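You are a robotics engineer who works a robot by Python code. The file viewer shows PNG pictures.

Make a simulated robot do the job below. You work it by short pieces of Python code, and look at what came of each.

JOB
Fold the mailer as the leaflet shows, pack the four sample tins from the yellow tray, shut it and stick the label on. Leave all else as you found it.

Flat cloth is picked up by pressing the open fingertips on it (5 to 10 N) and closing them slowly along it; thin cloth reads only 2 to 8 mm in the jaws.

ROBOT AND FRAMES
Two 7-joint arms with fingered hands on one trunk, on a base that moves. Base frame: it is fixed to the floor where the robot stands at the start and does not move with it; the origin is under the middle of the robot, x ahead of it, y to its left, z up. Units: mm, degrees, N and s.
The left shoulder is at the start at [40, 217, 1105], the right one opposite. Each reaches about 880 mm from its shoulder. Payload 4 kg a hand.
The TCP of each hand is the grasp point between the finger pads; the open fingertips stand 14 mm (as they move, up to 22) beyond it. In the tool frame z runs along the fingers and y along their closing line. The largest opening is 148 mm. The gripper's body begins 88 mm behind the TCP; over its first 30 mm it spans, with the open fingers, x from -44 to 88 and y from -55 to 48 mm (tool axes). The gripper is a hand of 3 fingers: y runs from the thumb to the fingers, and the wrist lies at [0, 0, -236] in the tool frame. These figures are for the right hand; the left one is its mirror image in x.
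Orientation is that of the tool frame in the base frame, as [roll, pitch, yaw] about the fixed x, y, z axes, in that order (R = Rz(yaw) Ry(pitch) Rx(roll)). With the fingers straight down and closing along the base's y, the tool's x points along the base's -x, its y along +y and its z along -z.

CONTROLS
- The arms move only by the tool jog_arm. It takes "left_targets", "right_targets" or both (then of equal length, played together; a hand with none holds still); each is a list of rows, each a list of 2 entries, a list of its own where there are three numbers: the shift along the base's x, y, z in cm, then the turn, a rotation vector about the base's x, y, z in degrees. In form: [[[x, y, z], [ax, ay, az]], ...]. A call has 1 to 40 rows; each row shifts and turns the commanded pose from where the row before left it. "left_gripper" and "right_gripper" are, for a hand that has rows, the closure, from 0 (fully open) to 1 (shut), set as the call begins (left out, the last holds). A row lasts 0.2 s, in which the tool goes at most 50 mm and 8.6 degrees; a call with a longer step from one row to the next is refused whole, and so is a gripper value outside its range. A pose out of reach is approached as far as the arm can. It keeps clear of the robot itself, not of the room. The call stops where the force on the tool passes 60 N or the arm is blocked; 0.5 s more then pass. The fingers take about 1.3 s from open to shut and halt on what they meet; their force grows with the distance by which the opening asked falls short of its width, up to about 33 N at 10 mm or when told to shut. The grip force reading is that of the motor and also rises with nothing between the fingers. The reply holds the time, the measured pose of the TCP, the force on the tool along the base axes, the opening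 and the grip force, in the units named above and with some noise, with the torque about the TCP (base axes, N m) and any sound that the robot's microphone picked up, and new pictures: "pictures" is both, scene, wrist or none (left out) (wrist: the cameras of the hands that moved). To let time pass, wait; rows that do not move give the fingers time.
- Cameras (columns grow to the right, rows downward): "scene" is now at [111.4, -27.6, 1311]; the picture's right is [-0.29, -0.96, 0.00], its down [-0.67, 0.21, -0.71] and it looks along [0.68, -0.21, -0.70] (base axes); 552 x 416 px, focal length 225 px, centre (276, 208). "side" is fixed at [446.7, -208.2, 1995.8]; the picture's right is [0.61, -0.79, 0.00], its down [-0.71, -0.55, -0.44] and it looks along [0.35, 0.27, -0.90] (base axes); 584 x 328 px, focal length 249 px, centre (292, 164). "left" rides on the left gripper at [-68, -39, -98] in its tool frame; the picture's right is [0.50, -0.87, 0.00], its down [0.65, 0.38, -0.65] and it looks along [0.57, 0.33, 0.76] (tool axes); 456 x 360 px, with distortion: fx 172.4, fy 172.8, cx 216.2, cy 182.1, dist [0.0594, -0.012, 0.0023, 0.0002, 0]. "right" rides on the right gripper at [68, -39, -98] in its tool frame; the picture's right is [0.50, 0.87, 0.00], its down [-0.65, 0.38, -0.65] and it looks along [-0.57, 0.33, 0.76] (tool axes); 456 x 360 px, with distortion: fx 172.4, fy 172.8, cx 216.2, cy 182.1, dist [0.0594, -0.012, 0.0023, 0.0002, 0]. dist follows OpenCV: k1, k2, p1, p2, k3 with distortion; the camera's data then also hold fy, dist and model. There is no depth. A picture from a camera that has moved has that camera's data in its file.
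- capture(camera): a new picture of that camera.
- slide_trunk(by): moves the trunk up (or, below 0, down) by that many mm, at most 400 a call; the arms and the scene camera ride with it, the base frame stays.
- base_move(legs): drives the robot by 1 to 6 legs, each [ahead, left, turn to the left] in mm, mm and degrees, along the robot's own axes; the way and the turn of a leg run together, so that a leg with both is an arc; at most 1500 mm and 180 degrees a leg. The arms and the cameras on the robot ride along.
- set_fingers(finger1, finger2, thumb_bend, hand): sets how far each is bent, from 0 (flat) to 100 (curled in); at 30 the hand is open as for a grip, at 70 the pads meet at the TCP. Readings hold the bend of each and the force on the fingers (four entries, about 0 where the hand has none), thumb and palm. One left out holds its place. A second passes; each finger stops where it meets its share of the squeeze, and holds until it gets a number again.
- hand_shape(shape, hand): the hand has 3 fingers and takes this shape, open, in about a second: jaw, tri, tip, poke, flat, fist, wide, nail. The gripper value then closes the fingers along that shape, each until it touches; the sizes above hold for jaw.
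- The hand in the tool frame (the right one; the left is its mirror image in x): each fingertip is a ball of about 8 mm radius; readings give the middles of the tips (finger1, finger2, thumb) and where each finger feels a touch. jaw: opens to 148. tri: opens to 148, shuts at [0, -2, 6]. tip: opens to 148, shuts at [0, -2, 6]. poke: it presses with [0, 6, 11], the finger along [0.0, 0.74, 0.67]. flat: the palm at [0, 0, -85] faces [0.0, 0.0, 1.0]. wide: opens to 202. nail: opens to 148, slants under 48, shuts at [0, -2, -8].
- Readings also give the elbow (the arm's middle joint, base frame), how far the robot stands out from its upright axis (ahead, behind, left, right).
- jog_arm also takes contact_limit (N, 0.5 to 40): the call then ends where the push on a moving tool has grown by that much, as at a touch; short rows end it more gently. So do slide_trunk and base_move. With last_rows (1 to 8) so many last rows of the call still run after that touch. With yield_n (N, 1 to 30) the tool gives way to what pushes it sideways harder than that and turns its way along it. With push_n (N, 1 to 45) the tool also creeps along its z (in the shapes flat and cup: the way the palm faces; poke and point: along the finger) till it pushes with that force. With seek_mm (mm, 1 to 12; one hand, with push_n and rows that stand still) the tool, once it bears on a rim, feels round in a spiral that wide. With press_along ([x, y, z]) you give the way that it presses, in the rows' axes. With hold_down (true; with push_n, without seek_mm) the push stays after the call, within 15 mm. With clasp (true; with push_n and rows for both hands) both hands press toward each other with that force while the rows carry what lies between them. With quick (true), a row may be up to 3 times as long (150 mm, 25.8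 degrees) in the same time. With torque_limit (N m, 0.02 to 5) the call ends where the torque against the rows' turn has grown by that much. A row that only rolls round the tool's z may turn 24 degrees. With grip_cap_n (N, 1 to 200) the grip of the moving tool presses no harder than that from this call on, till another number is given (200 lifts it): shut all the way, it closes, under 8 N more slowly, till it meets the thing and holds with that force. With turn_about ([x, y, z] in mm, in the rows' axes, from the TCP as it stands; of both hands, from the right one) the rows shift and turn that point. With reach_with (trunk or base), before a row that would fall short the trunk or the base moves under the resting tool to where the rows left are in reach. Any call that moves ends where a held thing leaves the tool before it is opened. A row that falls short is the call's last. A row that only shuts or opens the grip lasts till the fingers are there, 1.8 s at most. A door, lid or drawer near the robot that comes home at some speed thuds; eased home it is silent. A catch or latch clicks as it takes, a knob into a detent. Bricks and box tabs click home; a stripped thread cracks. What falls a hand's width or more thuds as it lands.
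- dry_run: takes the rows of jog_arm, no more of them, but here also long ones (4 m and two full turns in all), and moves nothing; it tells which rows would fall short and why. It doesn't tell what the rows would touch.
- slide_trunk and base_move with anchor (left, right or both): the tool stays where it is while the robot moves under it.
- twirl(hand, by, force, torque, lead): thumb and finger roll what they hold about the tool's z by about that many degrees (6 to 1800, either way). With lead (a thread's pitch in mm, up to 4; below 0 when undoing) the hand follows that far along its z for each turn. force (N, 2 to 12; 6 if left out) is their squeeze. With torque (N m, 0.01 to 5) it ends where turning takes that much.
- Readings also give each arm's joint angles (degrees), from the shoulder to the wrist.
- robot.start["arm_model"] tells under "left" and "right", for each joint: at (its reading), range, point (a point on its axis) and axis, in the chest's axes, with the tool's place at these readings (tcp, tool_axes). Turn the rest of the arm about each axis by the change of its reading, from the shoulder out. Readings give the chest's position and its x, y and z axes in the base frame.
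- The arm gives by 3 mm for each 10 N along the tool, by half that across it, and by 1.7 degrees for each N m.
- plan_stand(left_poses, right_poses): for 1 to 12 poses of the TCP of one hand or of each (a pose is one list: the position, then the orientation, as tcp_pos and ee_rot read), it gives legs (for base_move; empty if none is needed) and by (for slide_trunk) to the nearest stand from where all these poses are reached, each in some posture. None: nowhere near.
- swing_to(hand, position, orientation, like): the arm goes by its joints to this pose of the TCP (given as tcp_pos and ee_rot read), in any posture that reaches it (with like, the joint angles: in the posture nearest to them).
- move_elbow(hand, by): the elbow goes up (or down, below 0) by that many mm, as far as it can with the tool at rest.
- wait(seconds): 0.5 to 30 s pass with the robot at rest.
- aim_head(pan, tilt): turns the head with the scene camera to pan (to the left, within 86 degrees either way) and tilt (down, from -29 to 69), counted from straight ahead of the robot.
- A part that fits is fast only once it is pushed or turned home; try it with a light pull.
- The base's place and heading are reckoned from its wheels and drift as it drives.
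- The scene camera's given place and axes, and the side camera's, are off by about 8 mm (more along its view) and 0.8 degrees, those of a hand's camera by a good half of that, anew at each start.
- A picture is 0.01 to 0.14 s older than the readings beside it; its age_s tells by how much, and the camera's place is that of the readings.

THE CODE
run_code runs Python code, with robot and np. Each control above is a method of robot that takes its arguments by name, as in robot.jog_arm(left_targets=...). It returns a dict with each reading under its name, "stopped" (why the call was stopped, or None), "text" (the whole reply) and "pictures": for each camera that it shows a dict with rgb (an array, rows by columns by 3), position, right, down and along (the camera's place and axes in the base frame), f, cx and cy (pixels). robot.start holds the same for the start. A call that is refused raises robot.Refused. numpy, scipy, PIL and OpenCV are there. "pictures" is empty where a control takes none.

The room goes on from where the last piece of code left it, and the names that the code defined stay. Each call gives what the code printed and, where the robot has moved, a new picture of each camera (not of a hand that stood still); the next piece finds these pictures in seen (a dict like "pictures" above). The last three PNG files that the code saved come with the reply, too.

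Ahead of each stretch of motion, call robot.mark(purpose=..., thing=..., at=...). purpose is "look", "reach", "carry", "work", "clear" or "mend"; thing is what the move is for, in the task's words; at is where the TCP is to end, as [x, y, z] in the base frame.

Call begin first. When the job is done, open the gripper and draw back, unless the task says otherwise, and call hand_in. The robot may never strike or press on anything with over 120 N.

Request:
begin()

```text
The code runs in /workdir/runs/start0.
clock: 0.0
left_tcp_pos: [549.5, 67.7, 945.8]
left_ee_rot: [180.0, 0.0, 179.9]
left_force: [0.7, 0.1, 1.2]
left_wrist_torque: [-0.03, -0.02, 0.03]
left_grip_width: 147.7
left_finger_force: 0.0
left_shape: jaw
left_bend: [30.0, 30.0, 30.0]
left_finger forces: [0.0, 0.0, 0.0, 0.0, 0.0, 0.0]
left_fingertips: [[-70.8, 40.9, 5.8], [71.0, 40.9, 5.9], [0.1, -81.8, 5.9]]
left_joint angles: [102.5, 18.0, -95.9, 80.7, -113.3, 109.3, -63.1]
left_elbow: [391.0, 301.5, 1178.1]
right_tcp_pos: [376.2, -251.5, 969.0]
right_ee_rot: [180.0, 0.0, 180.0]
right_force: [0.0, 0.5, 0.7]
right_wrist_torque: [-0.01, -0.02, 0.01]
right_grip_width: 147.8
right_finger_force: 0.1
right_shape: jaw
right_bend: [30.0, 30.0, 30.0]
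right_finger forces: [0.1, 0.1, 0.0, 0.0, 0.0, 0.0]
right_fingertips: [[71.2, 41.4, 6.4], [-71.7, 40.4, 5.5], [-0.4, -81.4, 5.9]]
right_joint angles: [91.5, 54.5, -69.6, 127.3, -126.6, 135.3, 114.3]
right_elbow: [275.3, -494.5, 1123.6]
trunk travel left (down, up): [-275.0, 231.0]
robot x, y, heading: [4.0, -0.9, -0.2]
stands out: [645.0, 276.0, 369.0, 570.0]
chest position: [5.3, -2.0, 1104.6]
chest axes: [[1.0, 0.0, -0.0046], [0.0, 1.0, 0.001], [0.0046, -0.001, 1.0]]
head pan, tilt: [-17.1, 44.3]
at 0 s; pictures: scene, right, left, side
```

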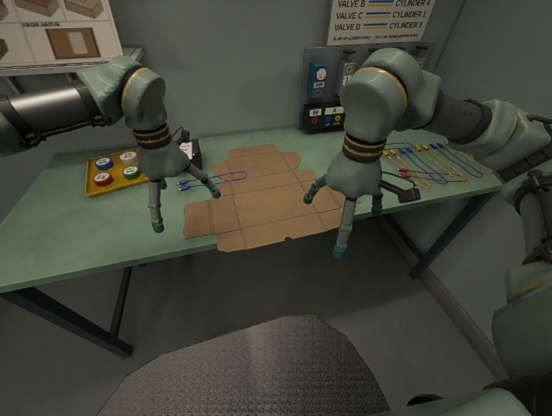

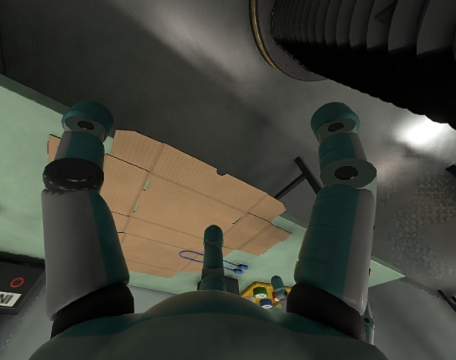

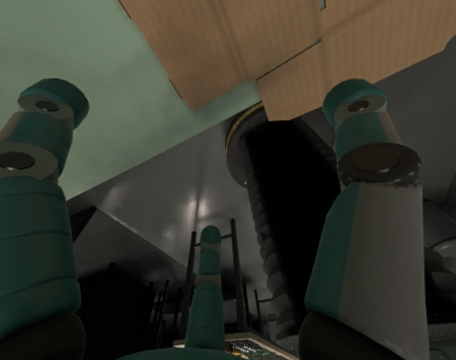

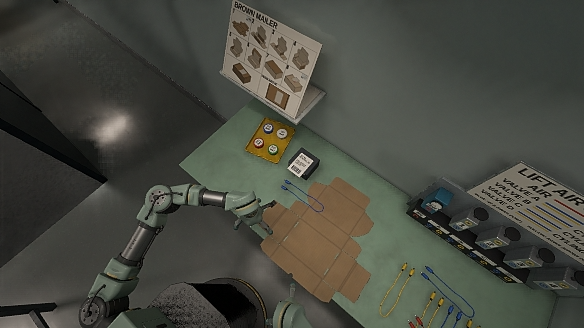

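```python
import numpy as np, cv2, os
from PIL import Image
print(os.getcwd())
st=robot.start
print(st.keys())
for k,v in st['pictures'].items():
    print(k,{a:(b if a!='rgb' else b.shape) for a,b in v.items()})
print(st['arm_model'])
def up(rgb,box,s,name):
    x0,y0,x1,y1=box
    im=Image.fromarray(np.asarray(rgb).astype(np.uint8)).crop(box).resize((int((x1-x0)*s),int((y1-y0)*s)),Image.BICUBIC)
    im.save(name)
up(st['pictures']['side']['rgb'],(210,0,340,125),8,'a.png')
up(st['pictures']['side']['rgb'],(220,100,420,320),5,'b.png')
up(st['pictures']['scene']['rgb'],(60,110,400,280),4,'c.png')
```

```text
/workdir/runs/start0
dict_keys(['stopped', 'text', 'clock', 'left_tcp_pos', 'left_ee_rot', 'left_force', 'left_wrist_torque', 'left_grip_width', 'left_finger_force', 'left_shape', 'left_bend', 'left_finger forces', 'left_fingertips', 'left_joint angles', 'left_elbow', 'right_tcp_pos', 'right_ee_rot', 'right_force', 'right_wrist_torque', 'right_grip_width', 'right_finger_force', 'right_shape', 'right_bend', 'right_finger forces', 'right_fingertips', 'right_joint angles', 'right_elbow', 'trunk travel left (down, up)', 'robot x, y, heading', 'stands out', 'chest position', 'chest axes', 'head pan, tilt', 'pictures', 'arm_model'])
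scene {'position': array([ 111.4,  -27.6, 1311. ]), 'right': array([-2.937e-01, -9.559e-01,  4.000e-04]), 'down': array([-0.6715,  0.206 , -0.7118]), 'along': array([ 0.6804, -0.2093, -0.7023]), 'f': 225.2, 'cx': 276.0, 'cy': 208.0, 'age_s': 0.016, 'rgb': (416, 552, 3)}
right {'position': array([ 309. , -291.2, 1066. ]), 'right': array([-0.5007,  0.8656,  0.0015]), 'down': array([0.6556, 0.378 , 0.6538]), 'along': array([ 0.5653,  0.3284, -0.7568]), 'f': 172.4, 'cx': 216.2, 'cy': 182.1, 'fy': 172.8, 'dist': array([ 0.0594, -0.012 ,  0.0023,  0.0002,  0.    ]), 'model': 'radial', 'age_s': 0.021, 'rgb': (360, 456, 3)}
left {'position': array([ 619.3,   28.2, 1043.3]), 'right': array([-4.995e-01, -8.663e-01, -3.000e-04]), 'down': array([-0.6558,  0.378 ,  0.6535]), 'along': array([-0.566 ,  0.3266, -0.7569]), 'f': 172.4, 'cx': 216.2, 'cy': 182.1, 'fy': 172.8, 'dist': array([ 0.0594, -0.012 ,  0.0023,  0.0002,  0.    ]), 'model': 'radial', 'age_s': 0.05, 'rgb': (360, 456, 3)}
side {'position': array([ 446.7, -208.2, 1995.8]), 'right': array([ 0.6086, -0.7935,  0.    ]), 'down': array([-0.7143, -0.5479, -0.4355]), 'along': array([ 0.3455,  0.2651, -0.9002]), 'f': 248.9, 'cx': 292.0, 'cy': 164.0, 'age_s': 0.08, 'rgb': (328, 584, 3)}
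{'left': {'at': [102.49, 17.98, -95.86, 80.69, -113.33, 109.3, -63.09], 'range': [[-66.0, 170.0], [-23.0, 147.0], [-147.0, 147.0], [2.0, 144.0], [-164.0, 164.0], [-164.0, 164.0], [-172.0, 172.0]], 'point': [[34.9, 147.5, 0.8], [34.9, 217.7, 0.8], [136.5, 251.5, 23.7], [383.4, 302.0, 76.4], [451.0, 237.2, 83.1], [539.3, 70.3, 83.7], [539.8, 70.2, 28.7]], 'axis': [[0.0, -1.0, 0.001], [-0.2207, 0.001, 0.9753], [-0.9277, -0.3088, -0.2096], [0.1888, 0.0961, -0.9773], [-0.4678, 0.8838, -0.0035], [0.3877, 0.7731, 0.5019], [-0.0086, 0.0021, 1.0]], 'slides': [False, False, False, False, False, False, False], 'tcp': [541.3, 69.8, -152.0], 'tool_axes': [[-1.0, 0.0002, -0.0086], [0.0002, 1.0, -0.002], [0.0086, -0.0021, -1.0]]}, 'right': {'at': [91.45, 54.48, -69.59, 127.25, -126.65, 135.33, 114.3], 'range': [[-66.0, 170.0], [-23.0, 147.0], [-147.0, 147.0], [2.0, 144.0], [-164.0, 164.0], [-164.0, 164.0], [-172.0, 172.0]], 'point': [[34.9, -145.3, 1.1], [34.9, -215.4, 1.2], [98.5, -304.6, 3.2], [269.6, -496.3, 19.0], [319.1, -423.5, 51.5], [365.8, -248.5, 105.2], [366.3, -248.6, 50.2]], 'axis': [[0.0, -1.0, 0.001], [0.0299, -0.001, -0.9996], [0.5807, -0.8139, 0.0182], [-0.3118, -0.2017, 0.9285], [0.2471, 0.9264, 0.2842], [-0.3527, 0.7885, -0.5038], [0.0081, -0.001, -1.0]], 'slides': [False, False, False, False, False, False, False], 'tcp': [367.7, -248.8, -130.5], 'tool_axes': [[-1.0, -0.0004, -0.0081], [-0.0004, 1.0, -0.001], [0.0081, -0.001, -1.0]]}}
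at 0 s; pictures: a.png, b.png, c.png
```

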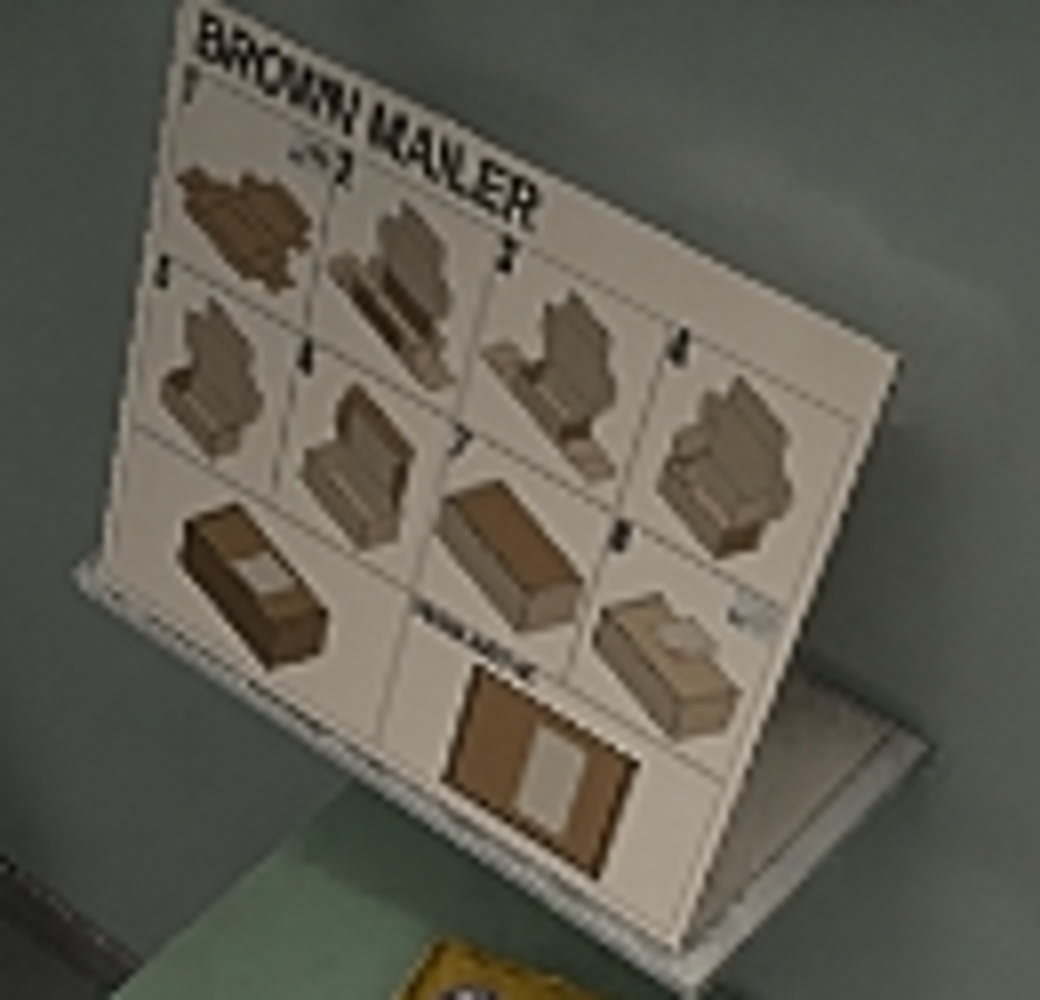

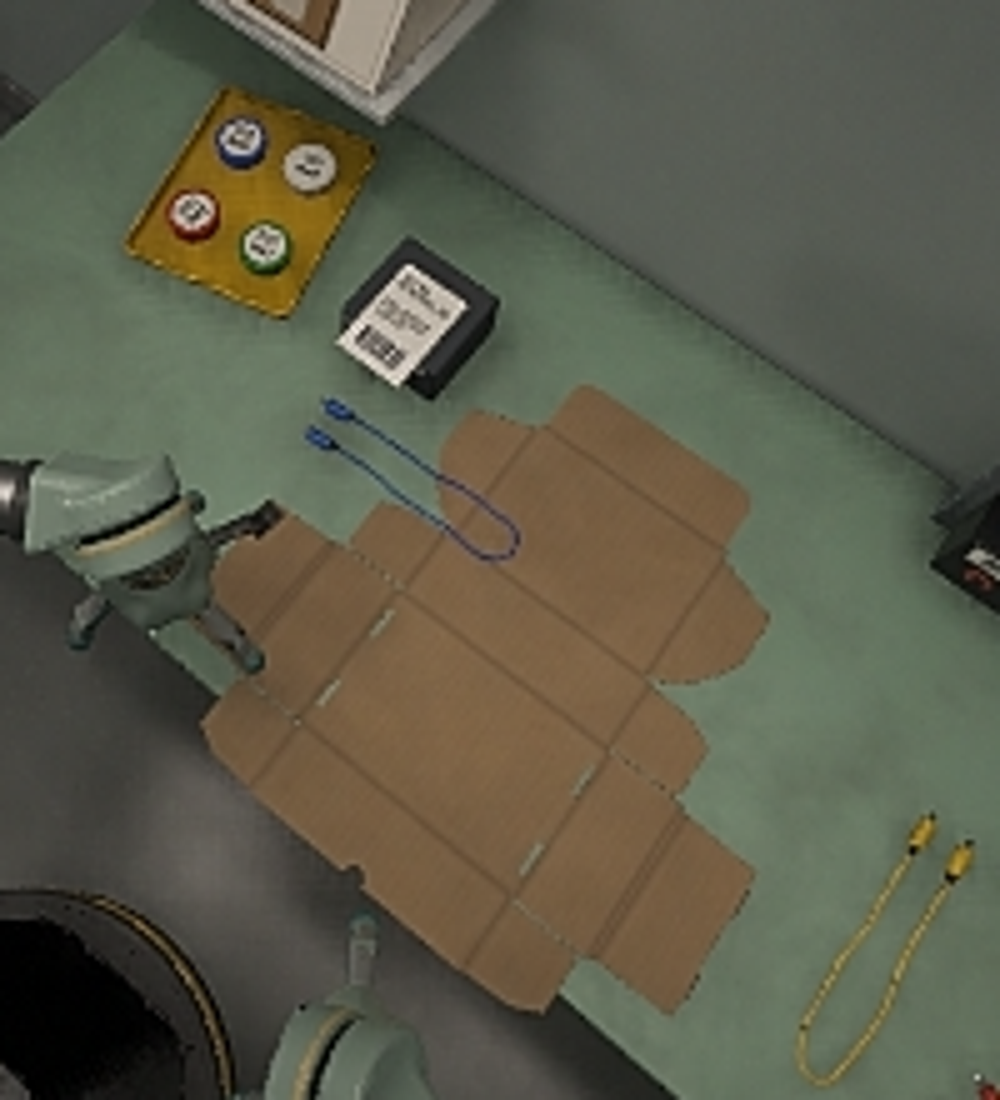

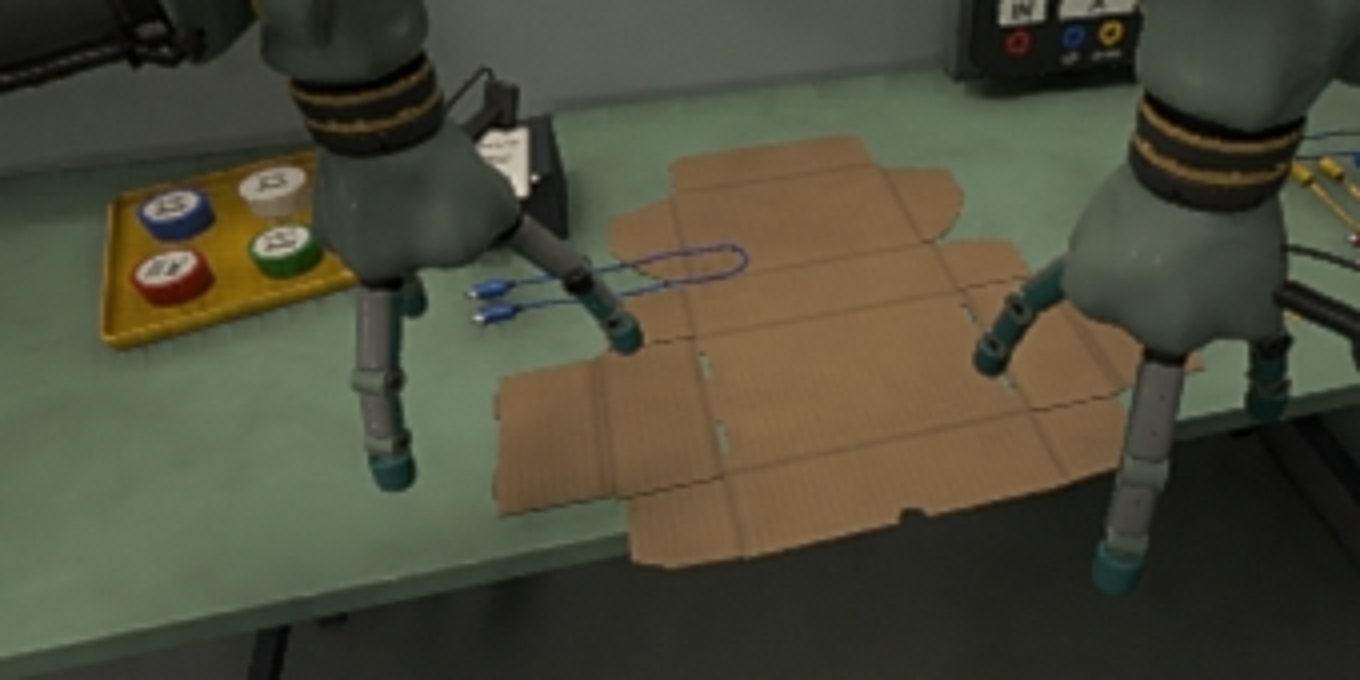

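```python
def ray(c,u,v):
    if 'dist' in c and c.get('dist') is not None:
        K=np.array([[c['f'],0,c['cx']],[0,c.get('fy',c['f']),c['cy']],[0,0,1.]])
        p=cv2.undistortPoints(np.array([[[u,v]]],float),K,np.array(c['dist'],float))[0,0]
        x,y=p
    else:
        x=(u-c['cx'])/c['f'];y=(v-c['cy'])/c['f']
    d=np.array(c['along'])+x*np.array(c['right'])+y*np.array(c['down'])
    return np.array(c['position'],float),d/np.linalg.norm(d)
def onz(c,u,v,z):
    o,d=ray(c,u,v); return o+d*(z-o[2])/d[2]
def tri(*obs):
    A=np.zeros((3,3));b=np.zeros(3);R=[]
    for c,u,v in obs:
        o,d=ray(c,u,v);M=np.eye(3)-np.outer(d,d);A+=M;b+=M@o;R.append((o,M))
    p=np.linalg.solve(A,b)
    return p,[round(float(np.linalg.norm(M@(p-o))),1) for o,M in R]
def proj(c,P):
    P=np.atleast_2d(np.array(P,float))-np.array(c['position'])
    x=P@np.array(c['right']);y=P@np.array(c['down']);z=P@np.array(c['along'])
    x=x/z;y=y/z
    if 'dist' in c and c.get('dist') is not None:
        k1,k2,p1,p2,k3=c['dist'];r2=x*x+y*y;g=1+k1*r2+k2*r2**2+k3*r2**3
        x,y=x*g+2*p1*x*y+p2*(r2+2*x*x),y*g+p1*(r2+2*y*y)+2*p2*x*y
    return np.stack([c['cx']+c['f']*x,c['cy']+c.get('fy',c['f'])*y],1)
np.set_printoptions(precision=1,suppress=True,linewidth=150)
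S0=st['pictures']['scene'];D0=st['pictures']['side']
def b2(x,y): return 220+x/5-0.5,100+y/5-0.5
def c2(x,y): return 60+x/4-0.5,110+y/4-0.5
for n,b,c in [('base FL',(298,720),(722,478)),('base BL',(402,590),(694,338)),('notch',(355,870),(913,512)),('base FR',(515,897),(1030,411)),('lid FL',(547,428),(674,198)),('lidFR',(725,550),(883,167)),('red',(193,212),(170,268)),('blue',(240,137),(175,205))]:
    print(n,tri((D0,*b2(*b)),(S0,*c2(*c))))
print(tri((D0,275,60),(S0,60,20)))
robot.mark(purpose='look',thing='leaflet',at=[549,68,946])
r=robot.aim_head(pan=25,tilt=10)
print(r['text'])
S1=r['pictures']['scene']
up(S1['rgb'],(0,0,552,416),2,'a.png')
```

```text
base FL (array([545.5, -55.1, 807.7]), [3.2, 3.2])
base BL (array([698.6, -60.2, 813.5]), [2.8, 2.8])
notch (array([ 477.2, -175.9,  806.2]), [1.0, 1.0])
base FR (array([ 545.6, -298.4,  803.9]), [2.2, 2.2])
lid FL (array([921.8, -77. , 811. ]), [3.5, 3.5])
lidFR (array([ 919.5, -291.4,  811.4]), [3.4, 3.4])
red (array([881.3, 355.8, 847. ]), [1.4, 1.4])
blue (array([984.8, 374.2, 849.4]), [0.6, 0.6])
(array([1068.1,  331.3, 1252.5]), [23.4, 23.4])
clock: 1.5
left_tcp_pos: [549.8, 68.3, 946.2]
left_ee_rot: [179.9, -0.1, 179.9]
left_force: [0.1, -0.5, 0.6]
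left_wrist_torque: [-0.01, 0.01, -0.02]
left_grip_width: 147.7
left_finger_force: 0.0
left_shape: jaw
left_bend: [30.0, 30.0, 30.0]
left_finger forces: [0.0, 0.1, 0.1, 0.0, 0.0, 0.0]
left_fingertips: [[-70.8, 40.9, 5.8], [71.0, 40.9, 5.9], [0.1, -81.8, 5.9]]
left_joint angles: [102.5, 18.0, -95.9, 80.7, -113.3, 109.3, -63.1]
left_elbow: [391.0, 301.5, 1178.1]
right_tcp_pos: [375.9, -251.2, 969.1]
right_ee_rot: [180.0, 0.0, 180.0]
right_force: [-0.2, 0.0, -0.6]
right_wrist_torque: [-0.02, 0.02, -0.01]
right_grip_width: 147.8
right_finger_force: 0.0
right_shape: jaw
right_bend: [30.0, 30.0, 30.0]
right_finger forces: [0.1, 0.0, 0.0, 0.0, 0.0, 0.0]
right_fingertips: [[71.2, 41.4, 6.4], [-71.7, 40.4, 5.5], [-0.4, -81.4, 5.9]]
right_joint angles: [91.4, 54.5, -69.5, 127.3, -126.6, 135.3, 114.3]
right_elbow: [275.3, -494.5, 1123.6]
trunk travel left (down, up): [-275.0, 231.0]
robot x, y, heading: [4.0, -0.9, -0.2]
stands out: [645.0, 276.0, 369.0, 570.0]
chest position: [5.3, -2.0, 1104.6]
chest axes: [[1.0, 0.0, -0.0047], [0.0, 1.0, 0.001], [0.0047, -0.001, 1.0]]
head pan, tilt: [25.1, 10.1]
at 1 s; pictures: scene, side, a.png
```

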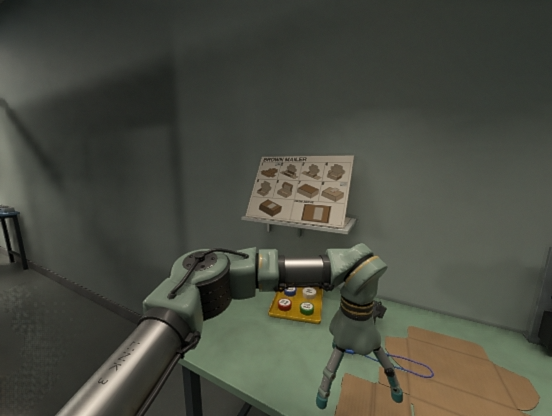

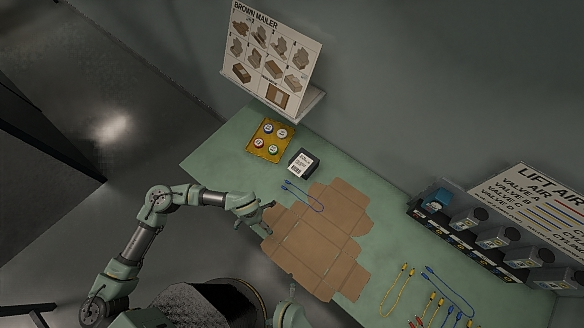

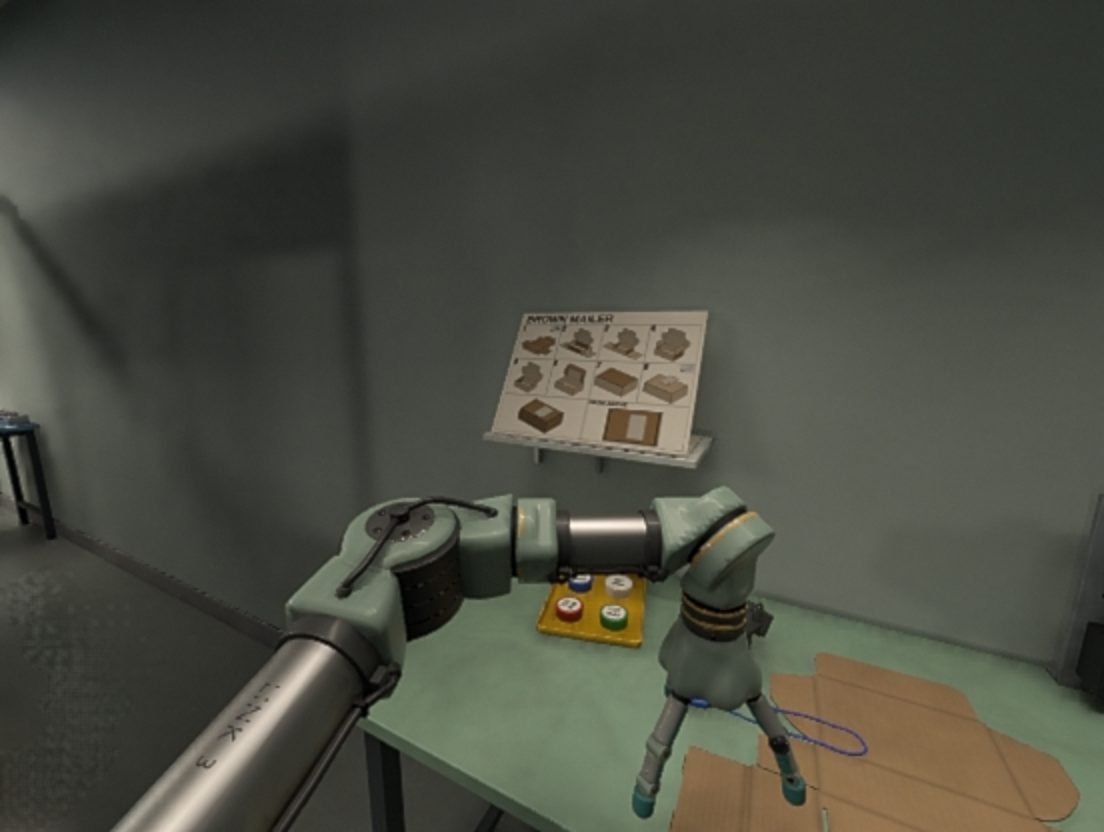

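```python
def cap(name,n=1):
    L=[]
    for i in range(n):
        r=robot.capture(camera=name)
        c=r['pictures'][name]; L.append(np.asarray(c['rgb']).astype(np.float32))
    c=dict(c); c['rgb']=np.mean(L,0)
    return c
S1=cap('scene',6);D1=cap('side',6)
def rect(c,quad,W,H,name=None,gain=1.5):
    M=cv2.getPerspectiveTransform(np.float32([[0,0],[W,0],[W,H],[0,H]]),np.float32(quad))
    im=cv2.warpPerspective(np.float32(c['rgb']),M,(W,H),flags=cv2.INTER_LANCZOS4|cv2.WARP_INVERSE_MAP)
    im=np.clip(im*gain,0,255).astype(np.uint8)
    if name: Image.fromarray(im).save(name)
    return im
rect(D1,[(232.5,-1),(322,44),(294.5,118),(222,72)],1400,1000,'a.png')
rect(S1,[(261,156),(354,155),(345,226),(246,215)],1400,1000,'b.png')
def ortho(c,z,xr=(400,1150),yr=(-600,500),s=1.3,name=None,gain=1.4,grid=50):
    W=int((yr[1]-yr[0])*s);H=int((xr[1]-xr[0])*s)
    jj,ii=np.meshgrid(np.arange(W),np.arange(H))
    P=np.stack([xr[1]-ii/s,yr[1]-jj/s,np.full(ii.shape,z)],-1).reshape(-1,3)
    uv=proj(c,P).reshape(H,W,2).astype(np.float32)
    im=cv2.remap(np.float32(c['rgb']),uv[...,0],uv[...,1],cv2.INTER_CUBIC)
    im=np.ascontiguousarray(np.clip(im*gain,0,255).astype(np.uint8))
    if grid:
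        ov=im.copy()
        for x in range(int(np.ceil(xr[0]/grid))*grid,int(xr[1])+1,grid):
            i=int(round((xr[1]-x)*s));cv2.line(ov,(0,i),(W,i),(255,255,255),1)
        for y in range(int(np.ceil(yr[0]/grid))*grid,int(yr[1])+1,grid):
            j=int(round((yr[1]-y)*s));cv2.line(ov,(j,0),(j,H),(255,255,255),1)
        im=cv2.addWeighted(ov,0.2,im,0.8,0)
        for x in range(int(np.ceil(xr[0]/grid))*grid,int(xr[1])+1,grid):
            i=int(round((xr[1]-x)*s));cv2.putText(im,str(x),(2,i+4),0,0.4,(255,255,0),1)
        for y in range(int(np.ceil(yr[0]/grid))*grid,int(yr[1])+1,grid):
            j=int(round((yr[1]-y)*s));cv2.putText(im,str(y),(j-14,12),0,0.4,(255,255,0),1)
    if name: Image.fromarray(im).save(name)
    return im
ortho(D1,808,name='c.png');
```

```text
at 1 s; pictures: a.png, b.png, c.png
```

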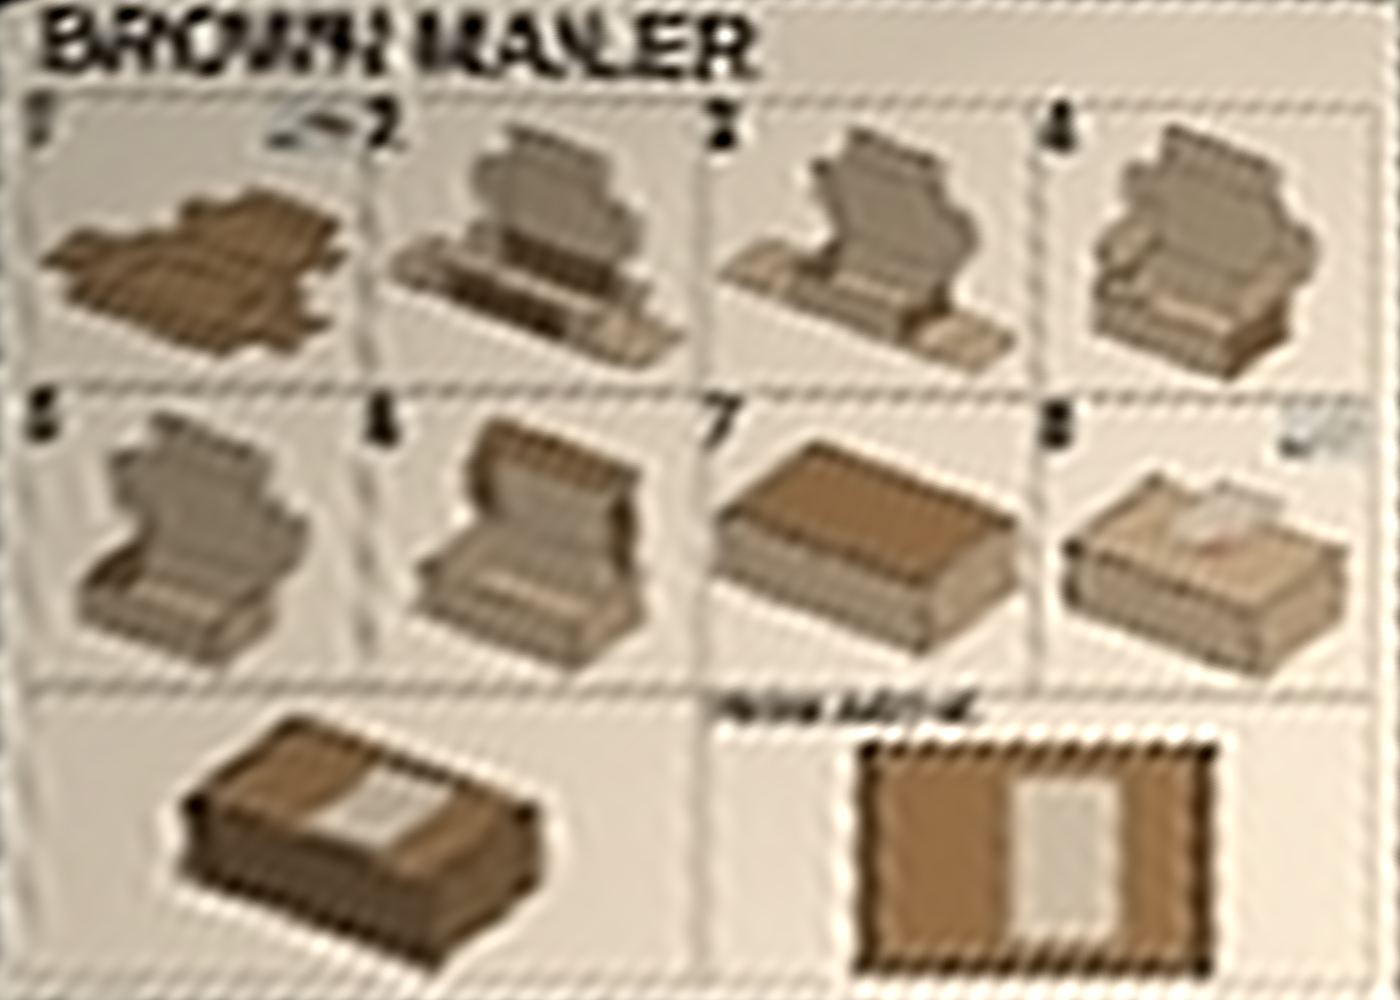

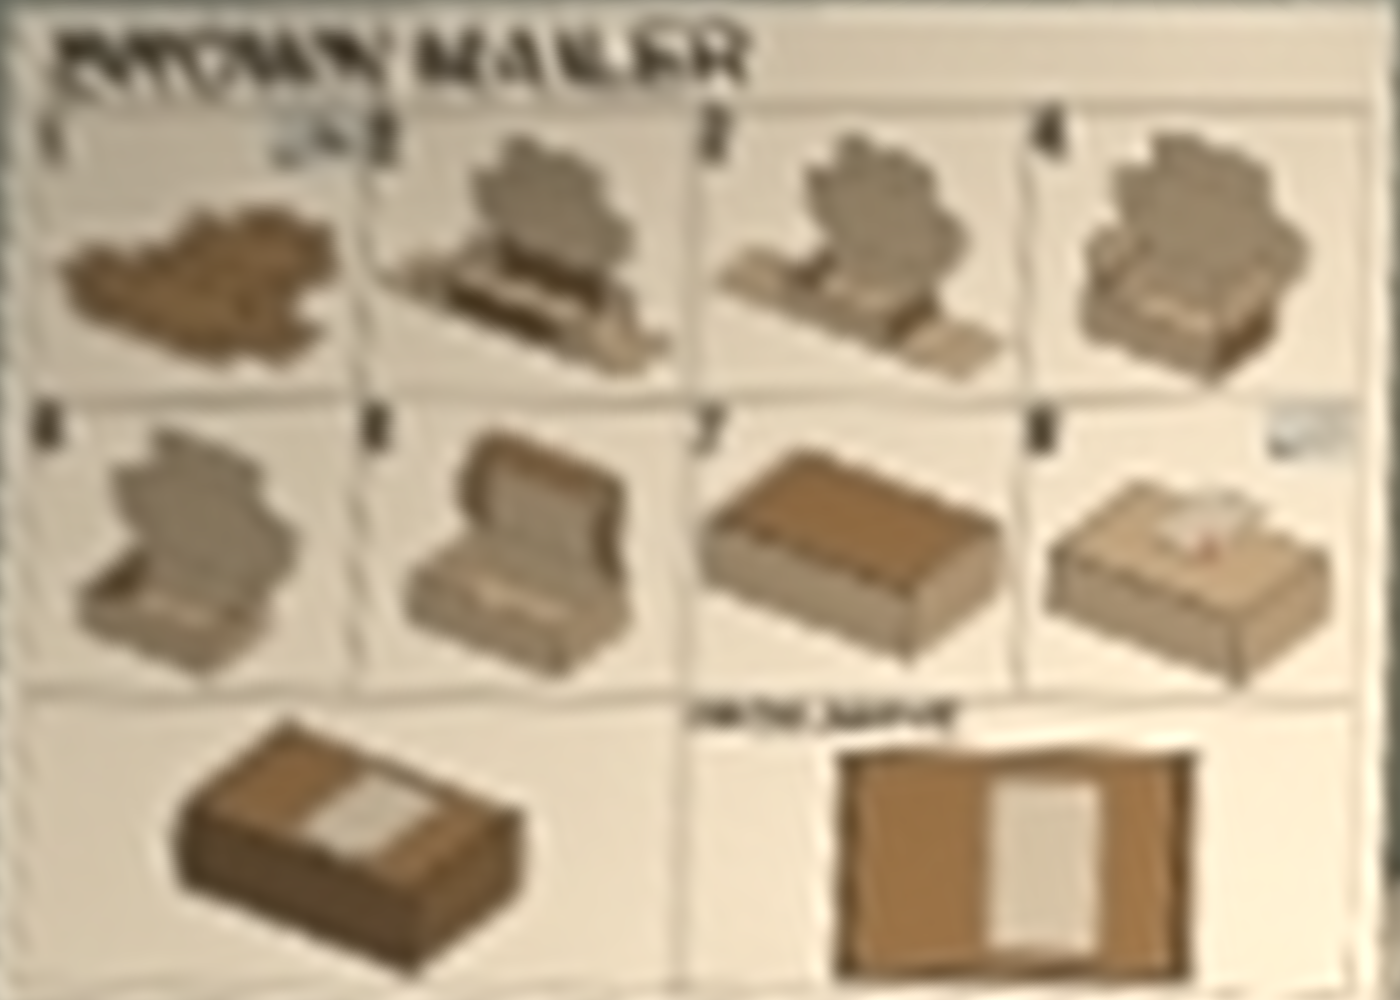

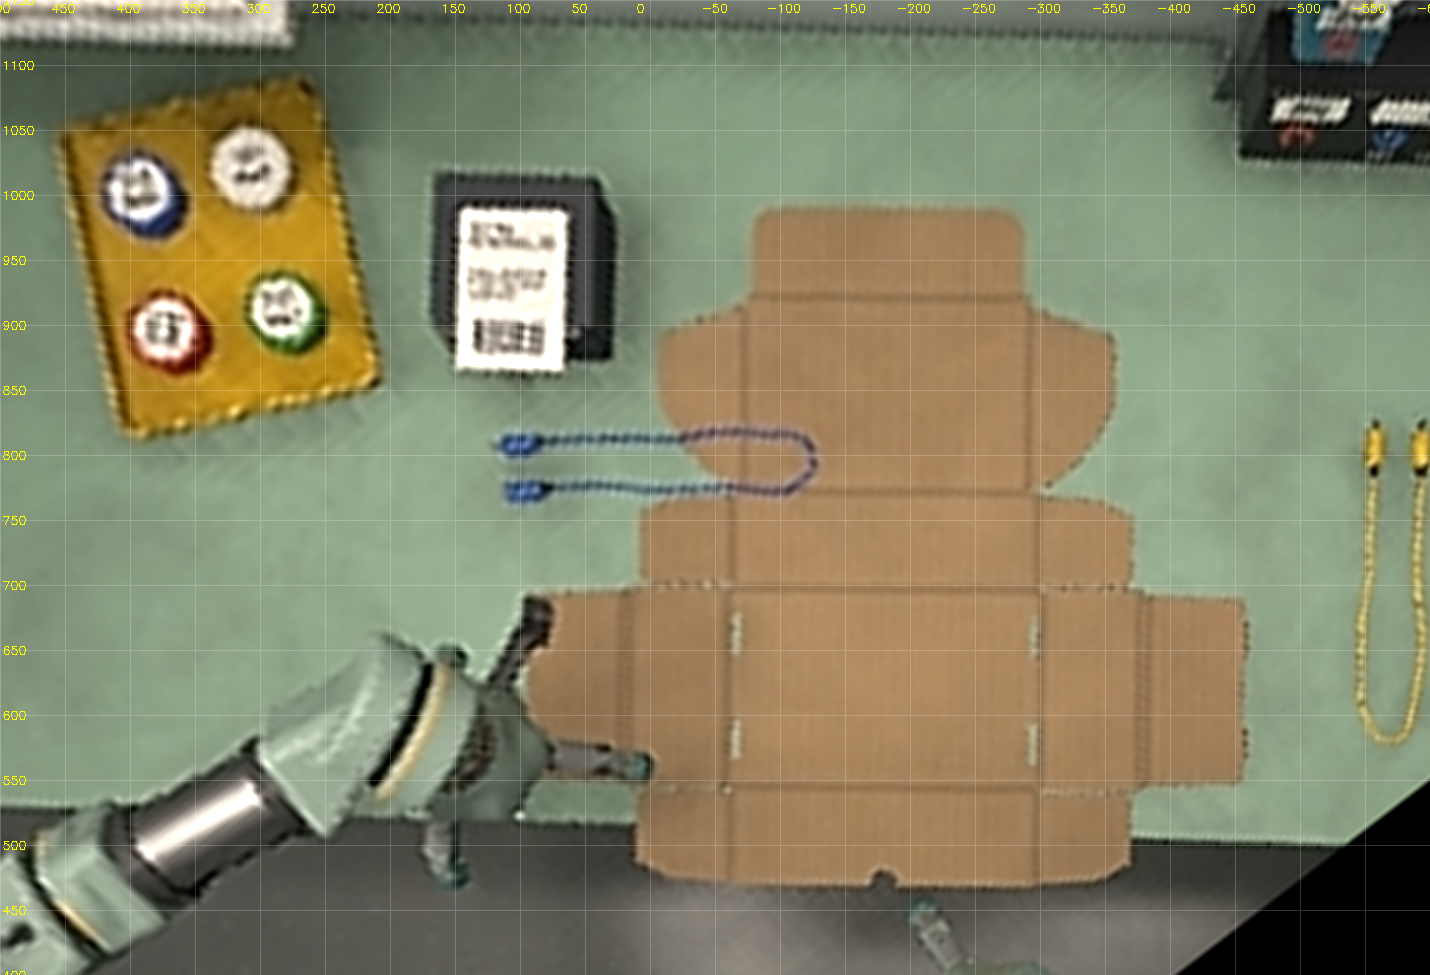

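```python
import time
L1=cap('left',4);R1=cap('right',4)
def upg(c,box,s,name,gain=1.5):
    up(np.clip(np.float32(c['rgb'])*gain,0,255),box,s,name)
upg(L1,(0,0,456,200),3,'a.png')
upg(R1,(30,100,330,320),4.5,'b.png')
upg(S1,(300,230,552,416),5,'c.png')
print([m for m in dir(robot) if not m.startswith('_')])
```

```text
['Refused', 'start']
at 1 s; pictures: a.png, b.png, c.png
```

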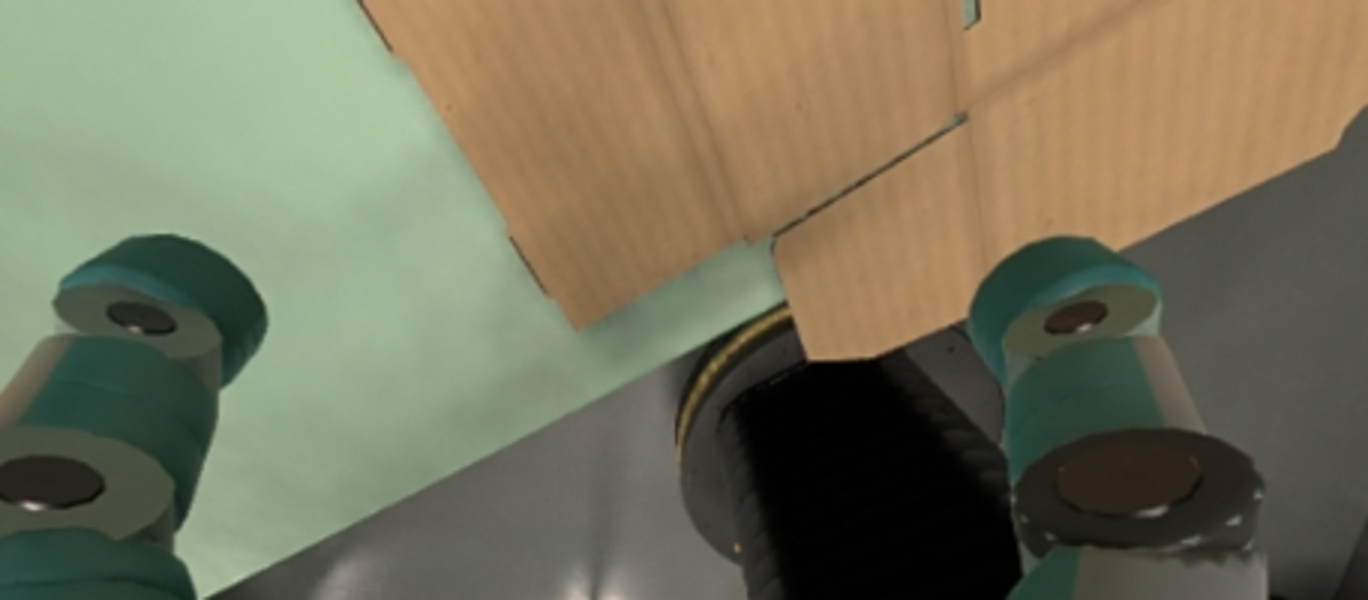

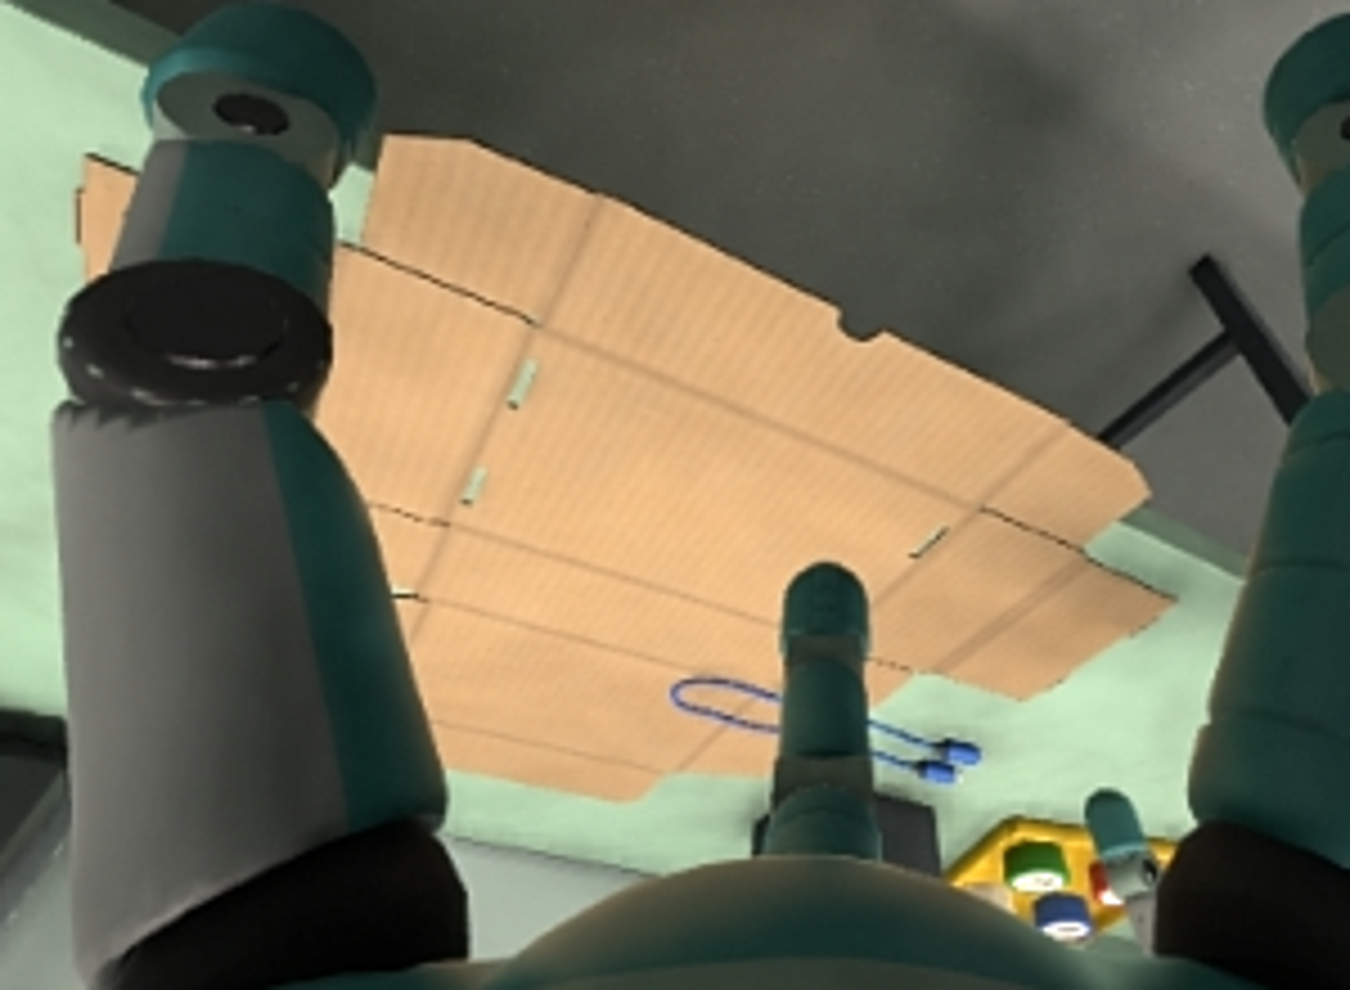

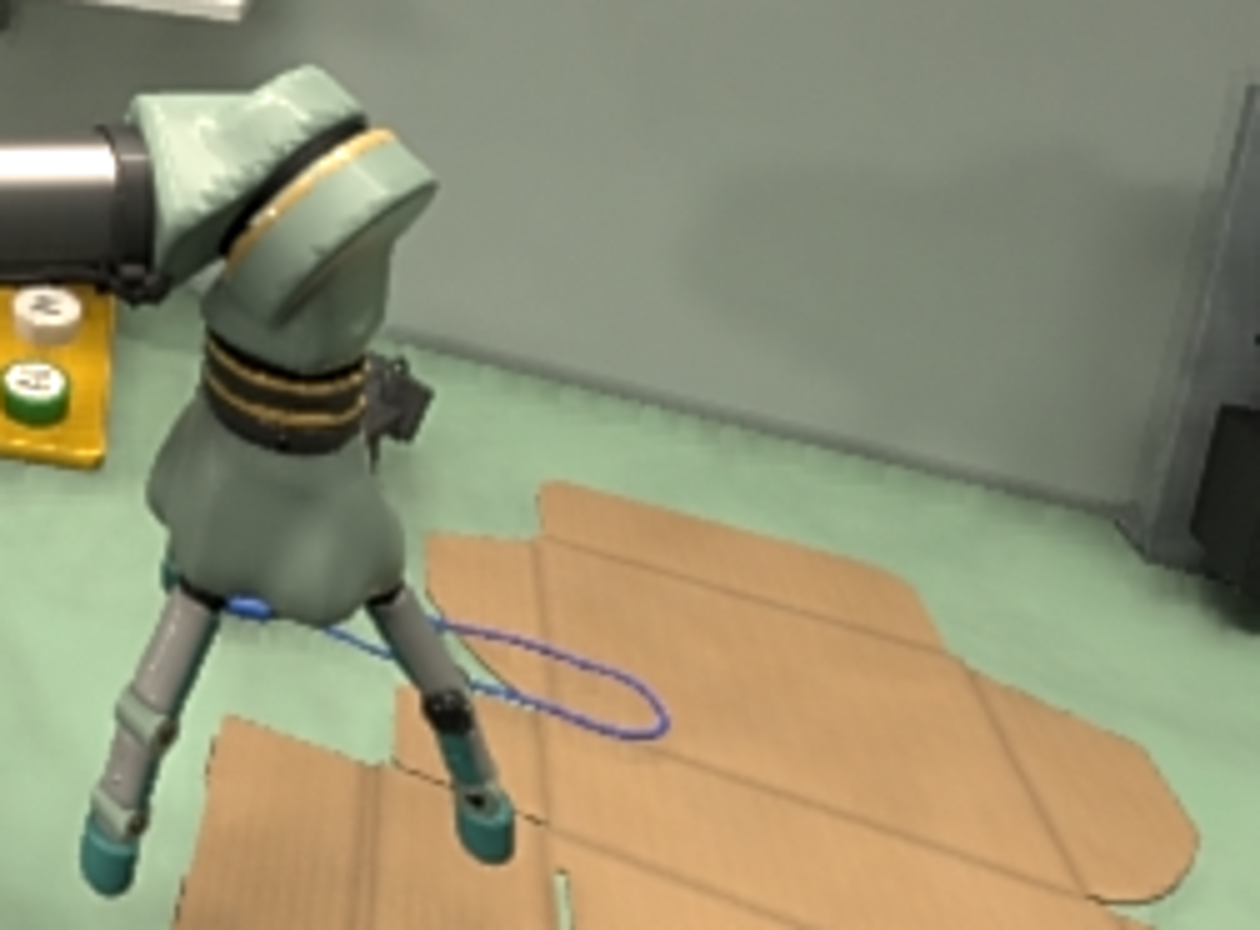

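```python
def l2(x,y): return x/3-0.5,y/3-0.5
def r2(x,y): return 30+x/4.5-0.5,100+y/4.5-0.5
def s2(x,y): return 300+x/5-0.5,230+y/5-0.5
T=[('baseFL',[(L1,*l2(965,115)),(R1,*r2(982,510))]),
('Lin front',[(L1,*l2(578,330)),(R1,*r2(1177,600))]),
('Lear top',[(L1,*l2(807,360)),(R1,*r2(1150,493))]),
('Lear/side',[(L1,*l2(773,240)),(R1,*r2(1085,555))]),
('notchL',[(L1,*l2(1337,147)),(R1,*r2(886,333))]),
('baseFR',[(D0,*b2(515,897)),(R1,*r2(537,324))]),
('baseFR s',[(S0,*c2(1030,411)),(R1,*r2(537,324))]),
('Rin front',[(D0,*b2(673,1014)),(R1,*r2(87,153))]),
('Rear top',[(D0,*b2(543,1011)),(R1,*r2(385,135))]),
('baseBR',[(D0,*b2(610,750)),(R1,*r2(447,523))]),
('Lin back',[(S0,*c2(501,378)),(R1,*r2(1025,700))]),
('Lin front',[(S0,*c2(499,516)),(L1,*l2(578,330))]),
('baseFL',[(S0,*c2(722,478)),(L1,*l2(965,115))]),
('Ldust far',[(S1,*s2(427,537)),(D0,*b2(470,410))]),
('lid FL',[(S1,*s2(540,540)),(D0,*b2(547,428))]),
('tuck L',[(S1,*s2(547,483)),(D0,*b2(580,386))]),
('lid hinge L',[(S1,*s2(548,712)),(D0,*b2(455,530))]),
('base BL',[(S1,*s2(548,826)),(D0,*b2(402,590))]),
]
for n,o in T: print(n,*tri(*o))
ortho(L1,808,xr=(440,720),yr=(-200,160),s=3.5,name='a.png',gain=1.3,grid=20)
ortho(R1,808,xr=(440,1020),yr=(-480,160),s=2,name='b.png',gain=1.0)
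ortho(S0,808,xr=(440,1020),yr=(-480,160),s=2,name='c.png',gain=1.5);
```

```text
baseFL [554.  -61.1 799.6] [0.2, 0.2]
Lin front [565.6  98.1 795. ] [3.0, 3.0]
Lear top [499.8  11.6 796.6] [2.9, 2.9]
Lear/side [553.9  10.  801.9] [0.4, 0.4]
notchL [ 477.4 -170.2  801.5] [0.4, 0.4]
baseFR [ 544.5 -300.5  804.2] [0.3, 0.3]
baseFR s [ 553.9 -301.2  794.6] [0.6, 0.6]
Rin front [ 552.1 -456.7  798.4] [0.3, 0.3]
Rear top [ 486.9 -367.6  807. ] [0.1, 0.1]
baseBR [ 698.  -301.9  803.3] [1.8, 1.8]
Lin back [723.2 104.4 788.8] [1.6, 1.6]
Lin front [564.3 102.3 799.8] [3.1, 3.1]
baseFL [553.9 -56.2 801.7] [4.1, 4.1]
Ldust far [894.9  -5.  795.8] [0.6, 0.6]
lid FL [929.2 -77.4 791.6] [1.1, 1.1]
tuck L [984.  -82.6 800.9] [2.0, 2.0]
lid hinge L [783.  -67.1 789.5] [1.3, 1.3]
base BL [702.2 -60.6 793.8] [0.1, 0.1]
at 1 s; pictures: a.png, b.png, c.png
```

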